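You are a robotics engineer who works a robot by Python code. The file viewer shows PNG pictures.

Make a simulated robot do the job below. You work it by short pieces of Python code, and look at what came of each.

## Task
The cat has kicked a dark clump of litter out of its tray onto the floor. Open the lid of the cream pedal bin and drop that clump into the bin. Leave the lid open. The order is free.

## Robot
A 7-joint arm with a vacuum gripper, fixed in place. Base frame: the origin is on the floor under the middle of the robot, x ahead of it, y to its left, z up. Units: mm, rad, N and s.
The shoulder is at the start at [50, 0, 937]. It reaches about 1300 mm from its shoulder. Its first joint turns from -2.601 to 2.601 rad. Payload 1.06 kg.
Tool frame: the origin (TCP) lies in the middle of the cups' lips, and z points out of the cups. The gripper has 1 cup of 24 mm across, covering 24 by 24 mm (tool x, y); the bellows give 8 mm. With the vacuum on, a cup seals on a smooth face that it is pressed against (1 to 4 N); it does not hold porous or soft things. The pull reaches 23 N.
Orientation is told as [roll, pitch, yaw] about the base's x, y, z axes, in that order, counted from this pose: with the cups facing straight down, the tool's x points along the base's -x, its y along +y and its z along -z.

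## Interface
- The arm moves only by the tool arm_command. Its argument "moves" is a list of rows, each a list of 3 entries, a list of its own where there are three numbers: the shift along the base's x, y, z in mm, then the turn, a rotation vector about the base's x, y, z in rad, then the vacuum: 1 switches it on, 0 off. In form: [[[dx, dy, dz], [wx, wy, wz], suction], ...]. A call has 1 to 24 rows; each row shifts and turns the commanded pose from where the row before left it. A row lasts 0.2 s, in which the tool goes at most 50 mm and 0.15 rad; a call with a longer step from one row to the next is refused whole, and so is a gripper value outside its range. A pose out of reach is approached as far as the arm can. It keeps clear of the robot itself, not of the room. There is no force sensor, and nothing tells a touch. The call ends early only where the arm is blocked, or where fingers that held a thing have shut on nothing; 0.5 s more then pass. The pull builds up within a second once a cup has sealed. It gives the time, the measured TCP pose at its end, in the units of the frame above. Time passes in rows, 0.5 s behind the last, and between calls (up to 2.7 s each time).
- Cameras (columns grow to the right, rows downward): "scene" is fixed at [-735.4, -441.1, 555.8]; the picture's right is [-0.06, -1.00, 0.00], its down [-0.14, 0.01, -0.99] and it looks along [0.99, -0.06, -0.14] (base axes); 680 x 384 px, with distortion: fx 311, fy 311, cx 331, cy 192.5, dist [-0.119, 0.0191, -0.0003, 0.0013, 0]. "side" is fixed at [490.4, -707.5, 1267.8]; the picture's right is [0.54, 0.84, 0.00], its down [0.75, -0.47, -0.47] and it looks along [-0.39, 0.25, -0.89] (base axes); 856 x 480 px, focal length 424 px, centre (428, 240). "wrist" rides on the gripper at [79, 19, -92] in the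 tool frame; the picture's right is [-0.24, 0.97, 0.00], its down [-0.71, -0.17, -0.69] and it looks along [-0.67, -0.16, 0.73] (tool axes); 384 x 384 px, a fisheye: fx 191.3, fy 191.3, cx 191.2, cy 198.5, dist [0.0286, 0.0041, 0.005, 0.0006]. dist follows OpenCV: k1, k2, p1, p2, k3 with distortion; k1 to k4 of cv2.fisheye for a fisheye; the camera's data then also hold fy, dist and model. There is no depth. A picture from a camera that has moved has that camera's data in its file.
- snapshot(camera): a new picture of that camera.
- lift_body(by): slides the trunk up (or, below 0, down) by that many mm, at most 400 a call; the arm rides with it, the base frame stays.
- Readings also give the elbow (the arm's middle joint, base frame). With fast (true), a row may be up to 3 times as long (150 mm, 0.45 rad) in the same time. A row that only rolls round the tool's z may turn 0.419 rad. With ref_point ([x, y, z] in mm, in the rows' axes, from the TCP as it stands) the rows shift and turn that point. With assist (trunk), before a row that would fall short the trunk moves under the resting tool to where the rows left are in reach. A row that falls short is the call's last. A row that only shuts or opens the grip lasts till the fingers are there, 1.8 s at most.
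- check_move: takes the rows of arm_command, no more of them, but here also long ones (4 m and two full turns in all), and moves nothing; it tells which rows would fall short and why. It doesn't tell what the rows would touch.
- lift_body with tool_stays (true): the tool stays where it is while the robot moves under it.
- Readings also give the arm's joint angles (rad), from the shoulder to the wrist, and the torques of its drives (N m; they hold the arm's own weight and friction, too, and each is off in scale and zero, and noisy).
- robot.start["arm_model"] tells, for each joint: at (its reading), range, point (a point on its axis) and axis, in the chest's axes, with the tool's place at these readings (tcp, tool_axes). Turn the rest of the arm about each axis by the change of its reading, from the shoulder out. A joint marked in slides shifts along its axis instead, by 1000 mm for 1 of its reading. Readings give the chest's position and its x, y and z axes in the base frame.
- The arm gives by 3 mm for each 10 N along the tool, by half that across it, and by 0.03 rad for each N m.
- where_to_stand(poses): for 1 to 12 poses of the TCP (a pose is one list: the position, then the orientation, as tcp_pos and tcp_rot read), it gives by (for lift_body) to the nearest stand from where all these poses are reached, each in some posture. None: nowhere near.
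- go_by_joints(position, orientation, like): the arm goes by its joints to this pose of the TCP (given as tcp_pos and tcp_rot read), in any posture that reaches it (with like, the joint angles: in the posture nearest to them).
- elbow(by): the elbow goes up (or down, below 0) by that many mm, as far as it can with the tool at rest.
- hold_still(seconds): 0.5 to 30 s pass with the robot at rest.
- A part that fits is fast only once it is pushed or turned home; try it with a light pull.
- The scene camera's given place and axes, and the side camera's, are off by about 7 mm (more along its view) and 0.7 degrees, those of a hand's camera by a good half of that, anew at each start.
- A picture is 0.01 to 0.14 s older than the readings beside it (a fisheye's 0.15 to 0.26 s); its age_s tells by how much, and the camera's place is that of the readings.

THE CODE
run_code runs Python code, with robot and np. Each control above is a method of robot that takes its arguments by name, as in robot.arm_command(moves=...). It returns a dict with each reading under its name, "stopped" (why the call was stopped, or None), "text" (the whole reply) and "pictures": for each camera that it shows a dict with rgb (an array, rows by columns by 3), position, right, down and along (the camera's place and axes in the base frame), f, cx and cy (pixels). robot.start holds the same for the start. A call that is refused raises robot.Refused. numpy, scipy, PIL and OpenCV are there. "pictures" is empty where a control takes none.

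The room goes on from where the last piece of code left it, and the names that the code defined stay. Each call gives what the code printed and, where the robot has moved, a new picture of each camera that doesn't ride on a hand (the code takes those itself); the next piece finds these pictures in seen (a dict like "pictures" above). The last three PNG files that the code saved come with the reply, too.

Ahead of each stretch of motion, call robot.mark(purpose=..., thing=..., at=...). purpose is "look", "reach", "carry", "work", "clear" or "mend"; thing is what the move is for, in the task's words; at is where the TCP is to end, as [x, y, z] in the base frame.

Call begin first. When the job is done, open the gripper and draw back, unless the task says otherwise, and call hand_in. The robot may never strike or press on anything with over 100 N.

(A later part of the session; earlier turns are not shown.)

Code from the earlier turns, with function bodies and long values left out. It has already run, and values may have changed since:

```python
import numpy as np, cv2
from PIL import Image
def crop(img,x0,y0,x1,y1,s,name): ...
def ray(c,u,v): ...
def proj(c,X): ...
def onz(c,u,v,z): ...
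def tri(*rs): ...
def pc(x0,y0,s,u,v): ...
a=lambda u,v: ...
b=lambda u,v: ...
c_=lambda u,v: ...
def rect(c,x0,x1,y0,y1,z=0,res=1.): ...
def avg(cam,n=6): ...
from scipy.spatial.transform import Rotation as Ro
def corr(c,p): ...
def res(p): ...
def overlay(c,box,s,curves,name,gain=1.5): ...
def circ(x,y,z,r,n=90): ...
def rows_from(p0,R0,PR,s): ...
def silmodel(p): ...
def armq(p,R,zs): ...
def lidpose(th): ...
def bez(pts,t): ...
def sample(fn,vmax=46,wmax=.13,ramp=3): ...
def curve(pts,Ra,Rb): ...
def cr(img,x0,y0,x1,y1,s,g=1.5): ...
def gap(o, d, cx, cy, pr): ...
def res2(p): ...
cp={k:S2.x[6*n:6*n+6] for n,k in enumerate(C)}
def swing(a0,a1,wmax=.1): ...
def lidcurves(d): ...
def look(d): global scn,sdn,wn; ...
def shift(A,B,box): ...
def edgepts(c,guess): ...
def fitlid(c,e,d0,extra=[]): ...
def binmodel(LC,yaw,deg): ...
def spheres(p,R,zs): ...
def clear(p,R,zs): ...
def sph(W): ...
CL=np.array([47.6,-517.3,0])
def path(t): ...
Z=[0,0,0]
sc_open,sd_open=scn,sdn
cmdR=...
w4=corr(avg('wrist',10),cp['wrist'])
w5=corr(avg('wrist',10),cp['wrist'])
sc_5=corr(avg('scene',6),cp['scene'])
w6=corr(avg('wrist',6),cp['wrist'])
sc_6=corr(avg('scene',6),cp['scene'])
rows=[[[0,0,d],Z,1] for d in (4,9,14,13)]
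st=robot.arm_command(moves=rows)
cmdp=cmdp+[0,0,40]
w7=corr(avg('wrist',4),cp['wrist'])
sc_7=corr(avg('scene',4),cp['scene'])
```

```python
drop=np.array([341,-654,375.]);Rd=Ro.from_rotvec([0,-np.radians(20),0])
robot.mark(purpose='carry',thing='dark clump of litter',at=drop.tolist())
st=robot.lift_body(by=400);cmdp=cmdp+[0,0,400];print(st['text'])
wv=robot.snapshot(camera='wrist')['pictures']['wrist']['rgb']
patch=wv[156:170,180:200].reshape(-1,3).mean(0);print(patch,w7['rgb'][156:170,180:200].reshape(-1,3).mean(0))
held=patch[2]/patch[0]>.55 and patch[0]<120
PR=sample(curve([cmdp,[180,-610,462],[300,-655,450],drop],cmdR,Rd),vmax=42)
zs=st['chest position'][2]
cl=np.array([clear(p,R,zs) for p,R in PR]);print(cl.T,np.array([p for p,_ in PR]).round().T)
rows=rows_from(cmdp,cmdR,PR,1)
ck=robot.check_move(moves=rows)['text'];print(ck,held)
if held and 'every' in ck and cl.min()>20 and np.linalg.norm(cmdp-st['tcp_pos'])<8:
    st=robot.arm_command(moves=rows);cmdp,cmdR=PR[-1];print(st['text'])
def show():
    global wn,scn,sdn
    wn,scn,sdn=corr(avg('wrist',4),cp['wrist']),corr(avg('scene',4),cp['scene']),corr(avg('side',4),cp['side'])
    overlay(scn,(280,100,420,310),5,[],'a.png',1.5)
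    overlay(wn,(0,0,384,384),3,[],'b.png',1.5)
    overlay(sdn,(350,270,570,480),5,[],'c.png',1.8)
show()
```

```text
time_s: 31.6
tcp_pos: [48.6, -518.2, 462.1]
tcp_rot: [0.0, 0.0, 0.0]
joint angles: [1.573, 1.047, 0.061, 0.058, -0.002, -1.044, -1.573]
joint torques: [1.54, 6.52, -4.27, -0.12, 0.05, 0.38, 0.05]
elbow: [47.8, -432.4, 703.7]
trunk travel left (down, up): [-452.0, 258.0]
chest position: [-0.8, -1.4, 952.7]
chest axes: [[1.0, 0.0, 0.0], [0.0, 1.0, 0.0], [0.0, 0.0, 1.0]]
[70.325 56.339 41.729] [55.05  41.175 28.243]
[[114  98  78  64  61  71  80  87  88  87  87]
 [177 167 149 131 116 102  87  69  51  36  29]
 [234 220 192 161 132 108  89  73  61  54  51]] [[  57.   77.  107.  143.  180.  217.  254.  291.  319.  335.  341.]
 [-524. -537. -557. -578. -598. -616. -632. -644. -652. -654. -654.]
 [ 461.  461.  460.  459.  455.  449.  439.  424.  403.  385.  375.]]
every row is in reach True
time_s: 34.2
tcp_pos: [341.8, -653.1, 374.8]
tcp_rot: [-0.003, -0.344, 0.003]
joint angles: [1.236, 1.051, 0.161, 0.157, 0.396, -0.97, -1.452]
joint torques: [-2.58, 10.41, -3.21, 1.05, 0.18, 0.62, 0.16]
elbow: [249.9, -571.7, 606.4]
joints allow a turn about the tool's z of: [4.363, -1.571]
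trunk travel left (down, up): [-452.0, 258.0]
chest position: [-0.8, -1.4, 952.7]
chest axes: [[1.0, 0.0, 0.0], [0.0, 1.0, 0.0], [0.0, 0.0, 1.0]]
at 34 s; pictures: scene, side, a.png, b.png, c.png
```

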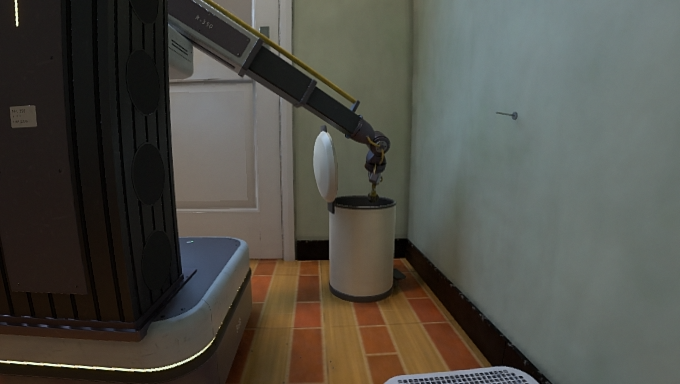

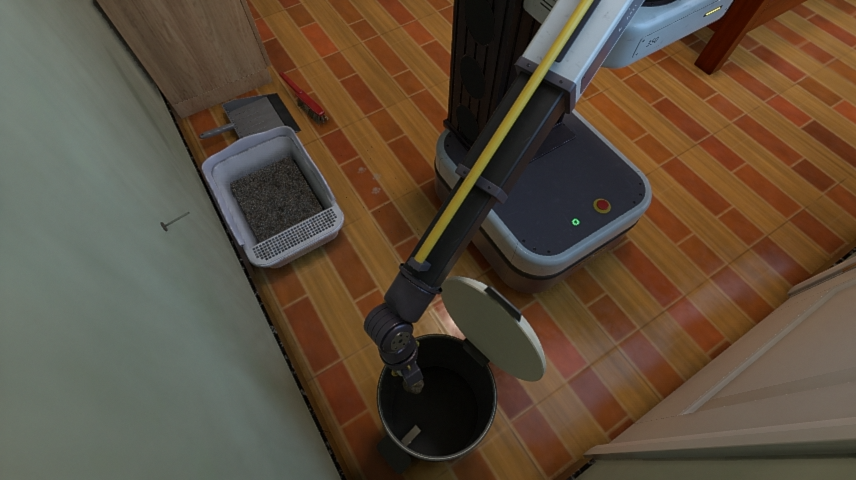

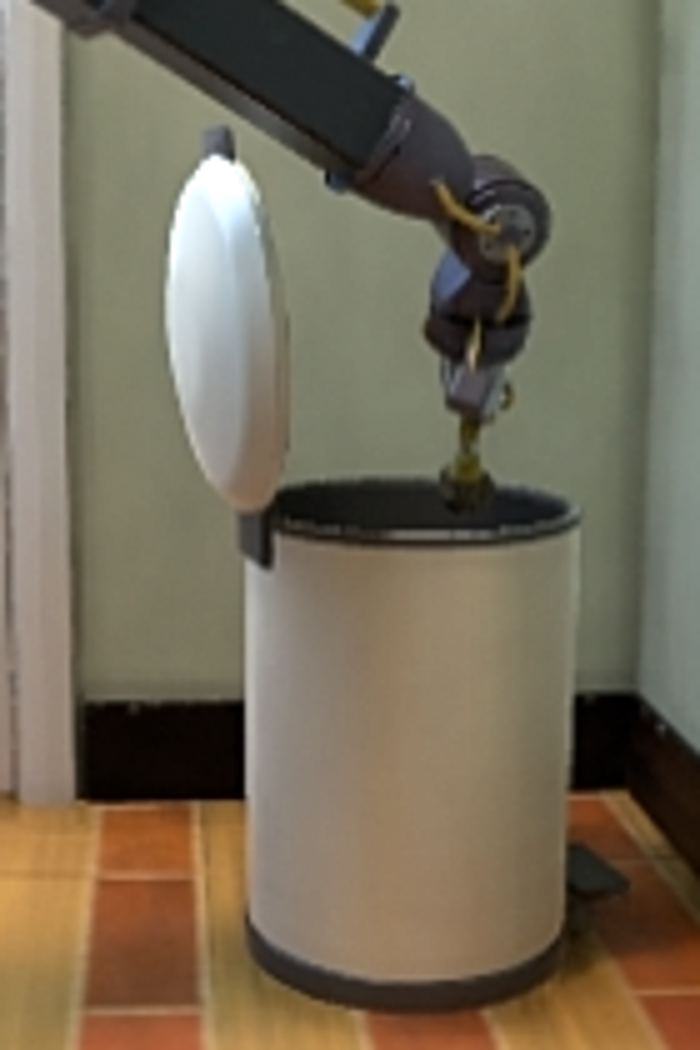

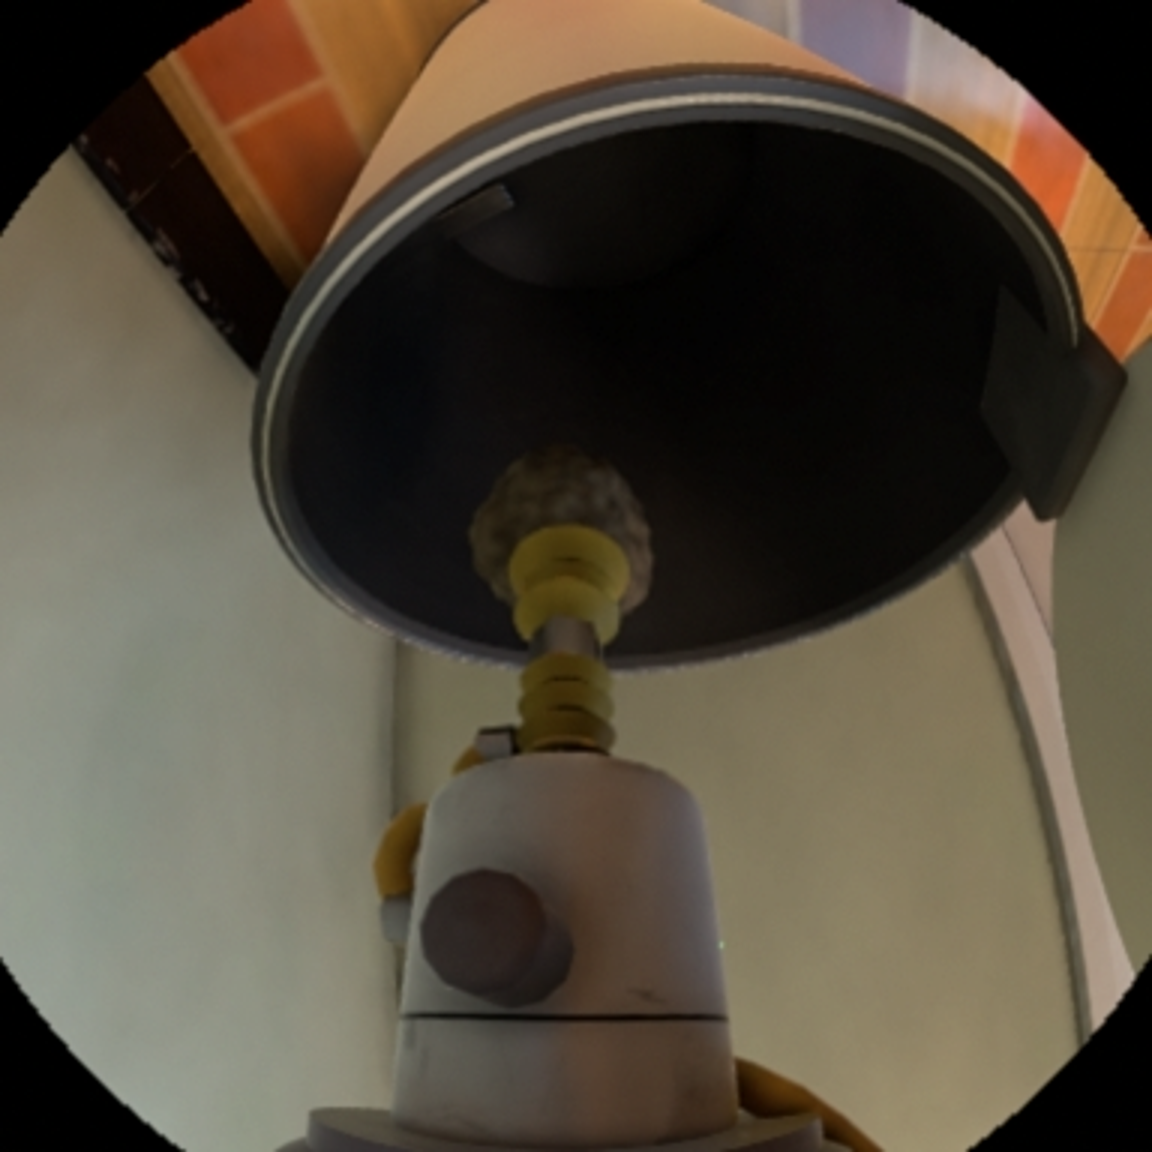

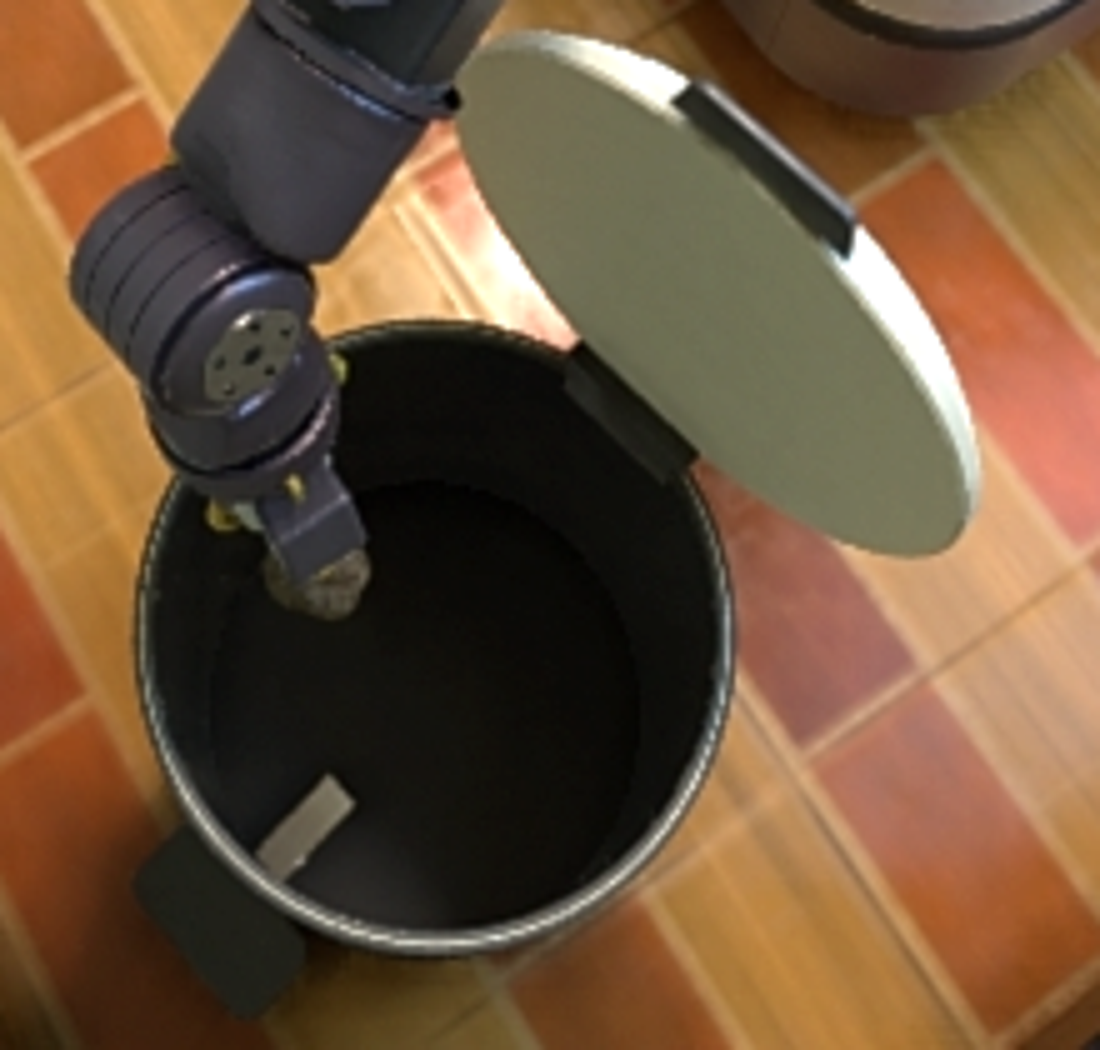

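```python
away=np.array([200,-640,520.])
robot.mark(purpose='clear',thing='dark clump of litter',at=away.tolist())
st=robot.arm_command(moves=[[Z,Z,0]]*3)
wv=robot.snapshot(camera='wrist')['pictures']['wrist']['rgb']
A_=wn['rgb'][158:172,178:202].reshape(-1,3).mean(0);B_=wv[158:172,178:202].reshape(-1,3).mean(0);print(A_,B_)
if B_[0]<.65*A_[0]:
    PR=sample(curve([cmdp,[305,-654,460],away],cmdR,cmdR),vmax=46,ramp=2)
    print(np.array([clear(p,R,zs) for p,R in PR]).T)
    st=robot.arm_command(moves=rows_from(cmdp,cmdR,PR,0));cmdp,cmdR=PR[-1]
print(st['text'])
show()
print('lid shift',shift(sc_open['rgb'],scn['rgb'],(312,135,342,195)))
```

```text
[28.586 23.613 15.973] [14.342 11.506  9.72 ]
[[ 88  90  97 105 111 117 122]
 [ 39  60  88 116 144 167 179]
 [ 56  71  94 120 147 169 181]]
time_s: 37.2
tcp_pos: [201.8, -641.7, 519.6]
tcp_rot: [-0.003, -0.344, 0.004]
joint angles: [1.438, 1.199, 0.108, 0.106, 0.372, -1.176, -1.583]
joint torques: [1.73, 19.69, -11.14, -7.81, 0.1, -0.02, 0.1]
elbow: [123.5, -546.9, 738.1]
joints allow a turn about the tool's z of: [4.538, -1.396]
trunk travel left (down, up): [-452.0, 258.0]
chest position: [-0.8, -1.5, 952.7]
chest axes: [[1.0, 0.0, 0.0], [0.0, 1.0, 0.0001], [0.0, -0.0001, 1.0]]
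lid shift [-0.086  0.047]
at 37 s; pictures: scene, side, a.png, b.png, c.png
```

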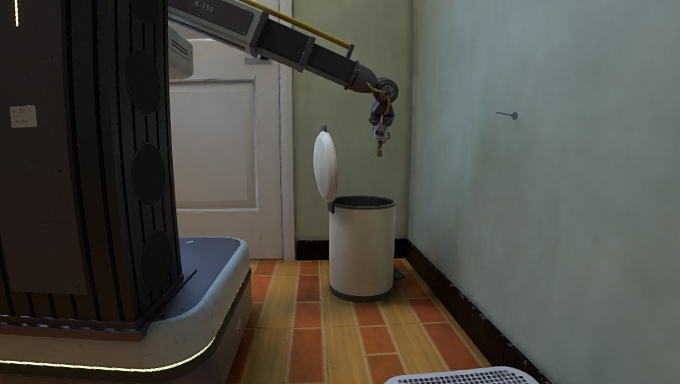

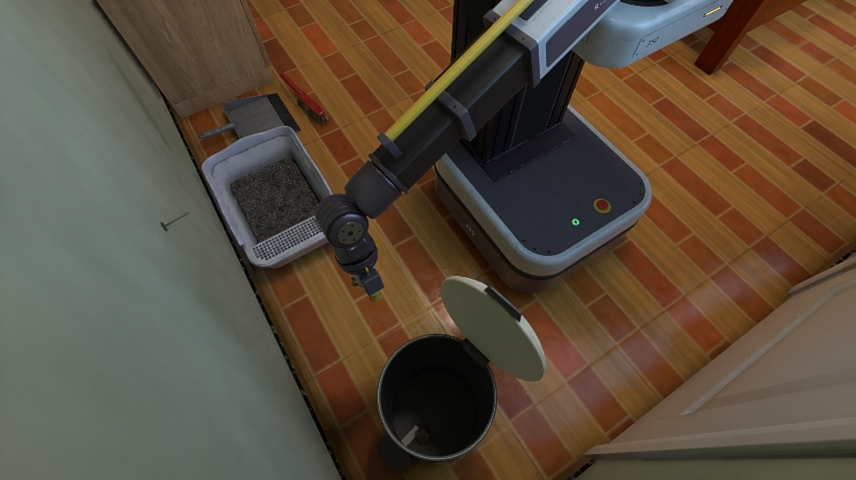

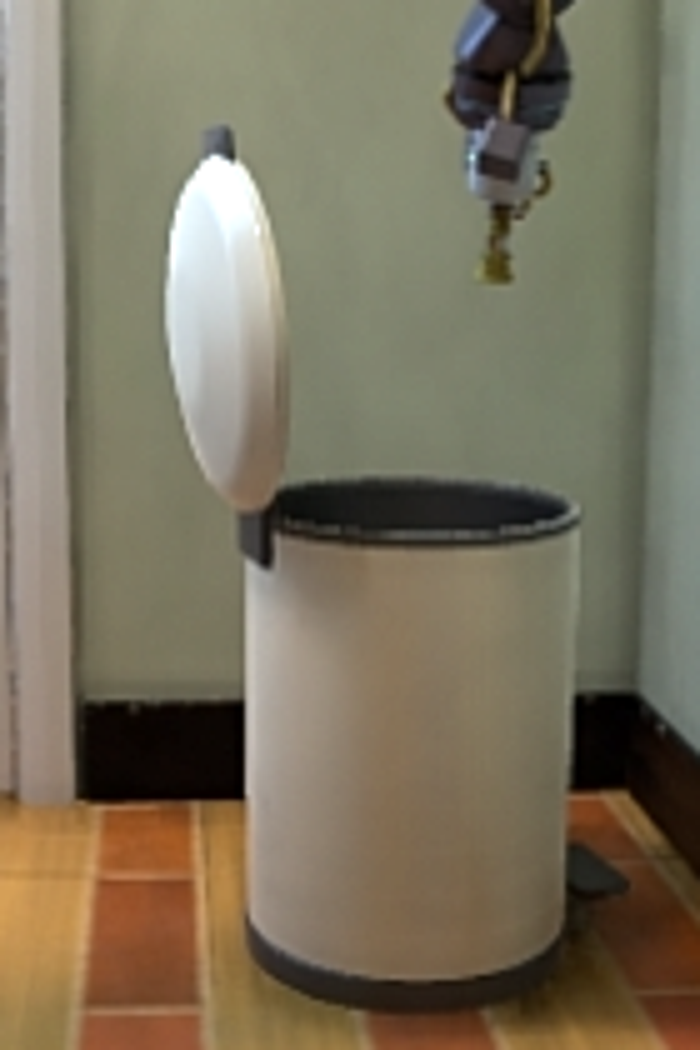

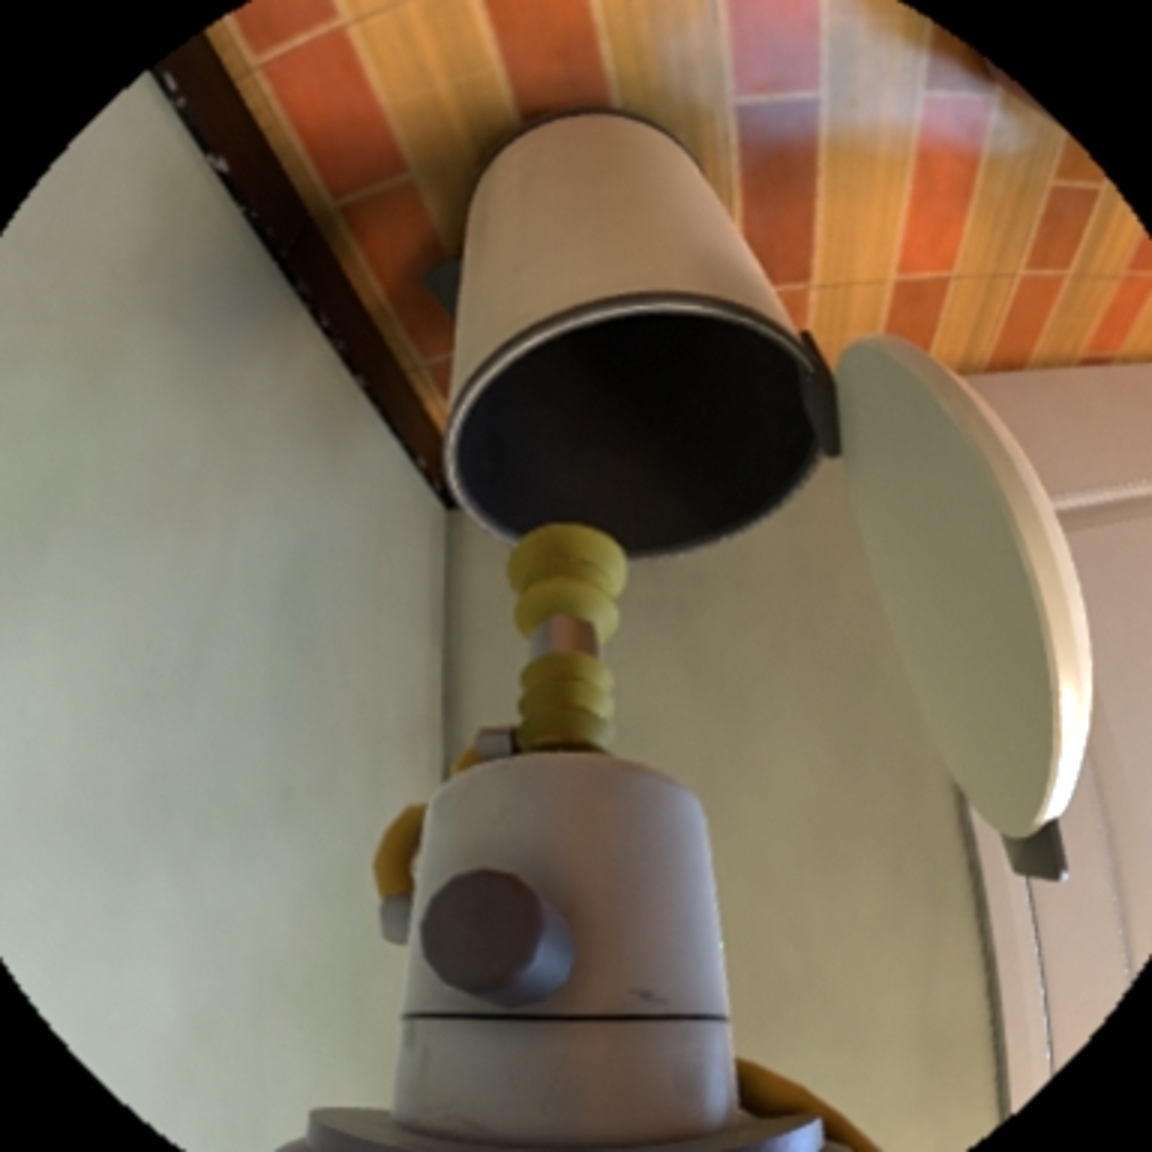

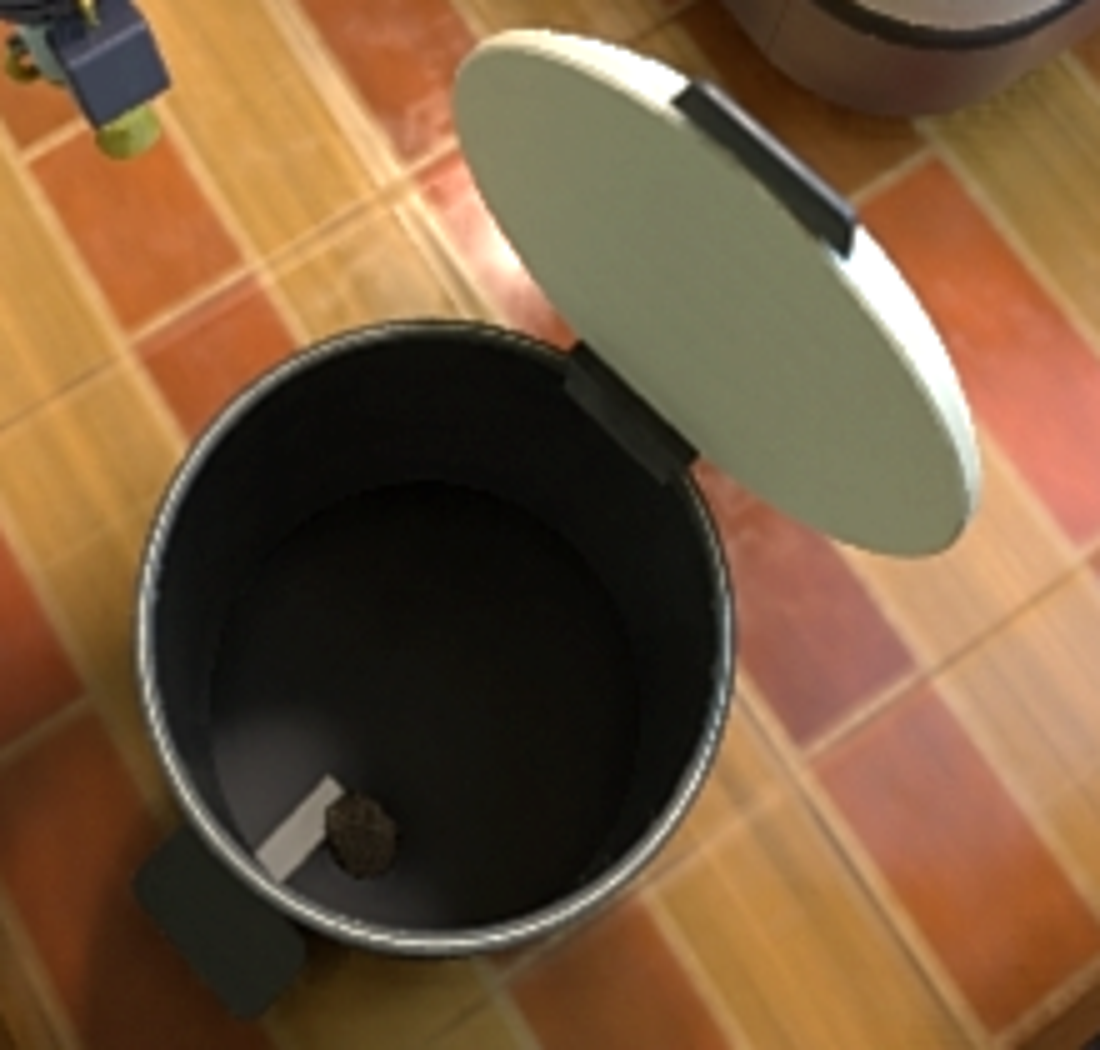

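Request:
hand_in()

```text
Handed in.
```

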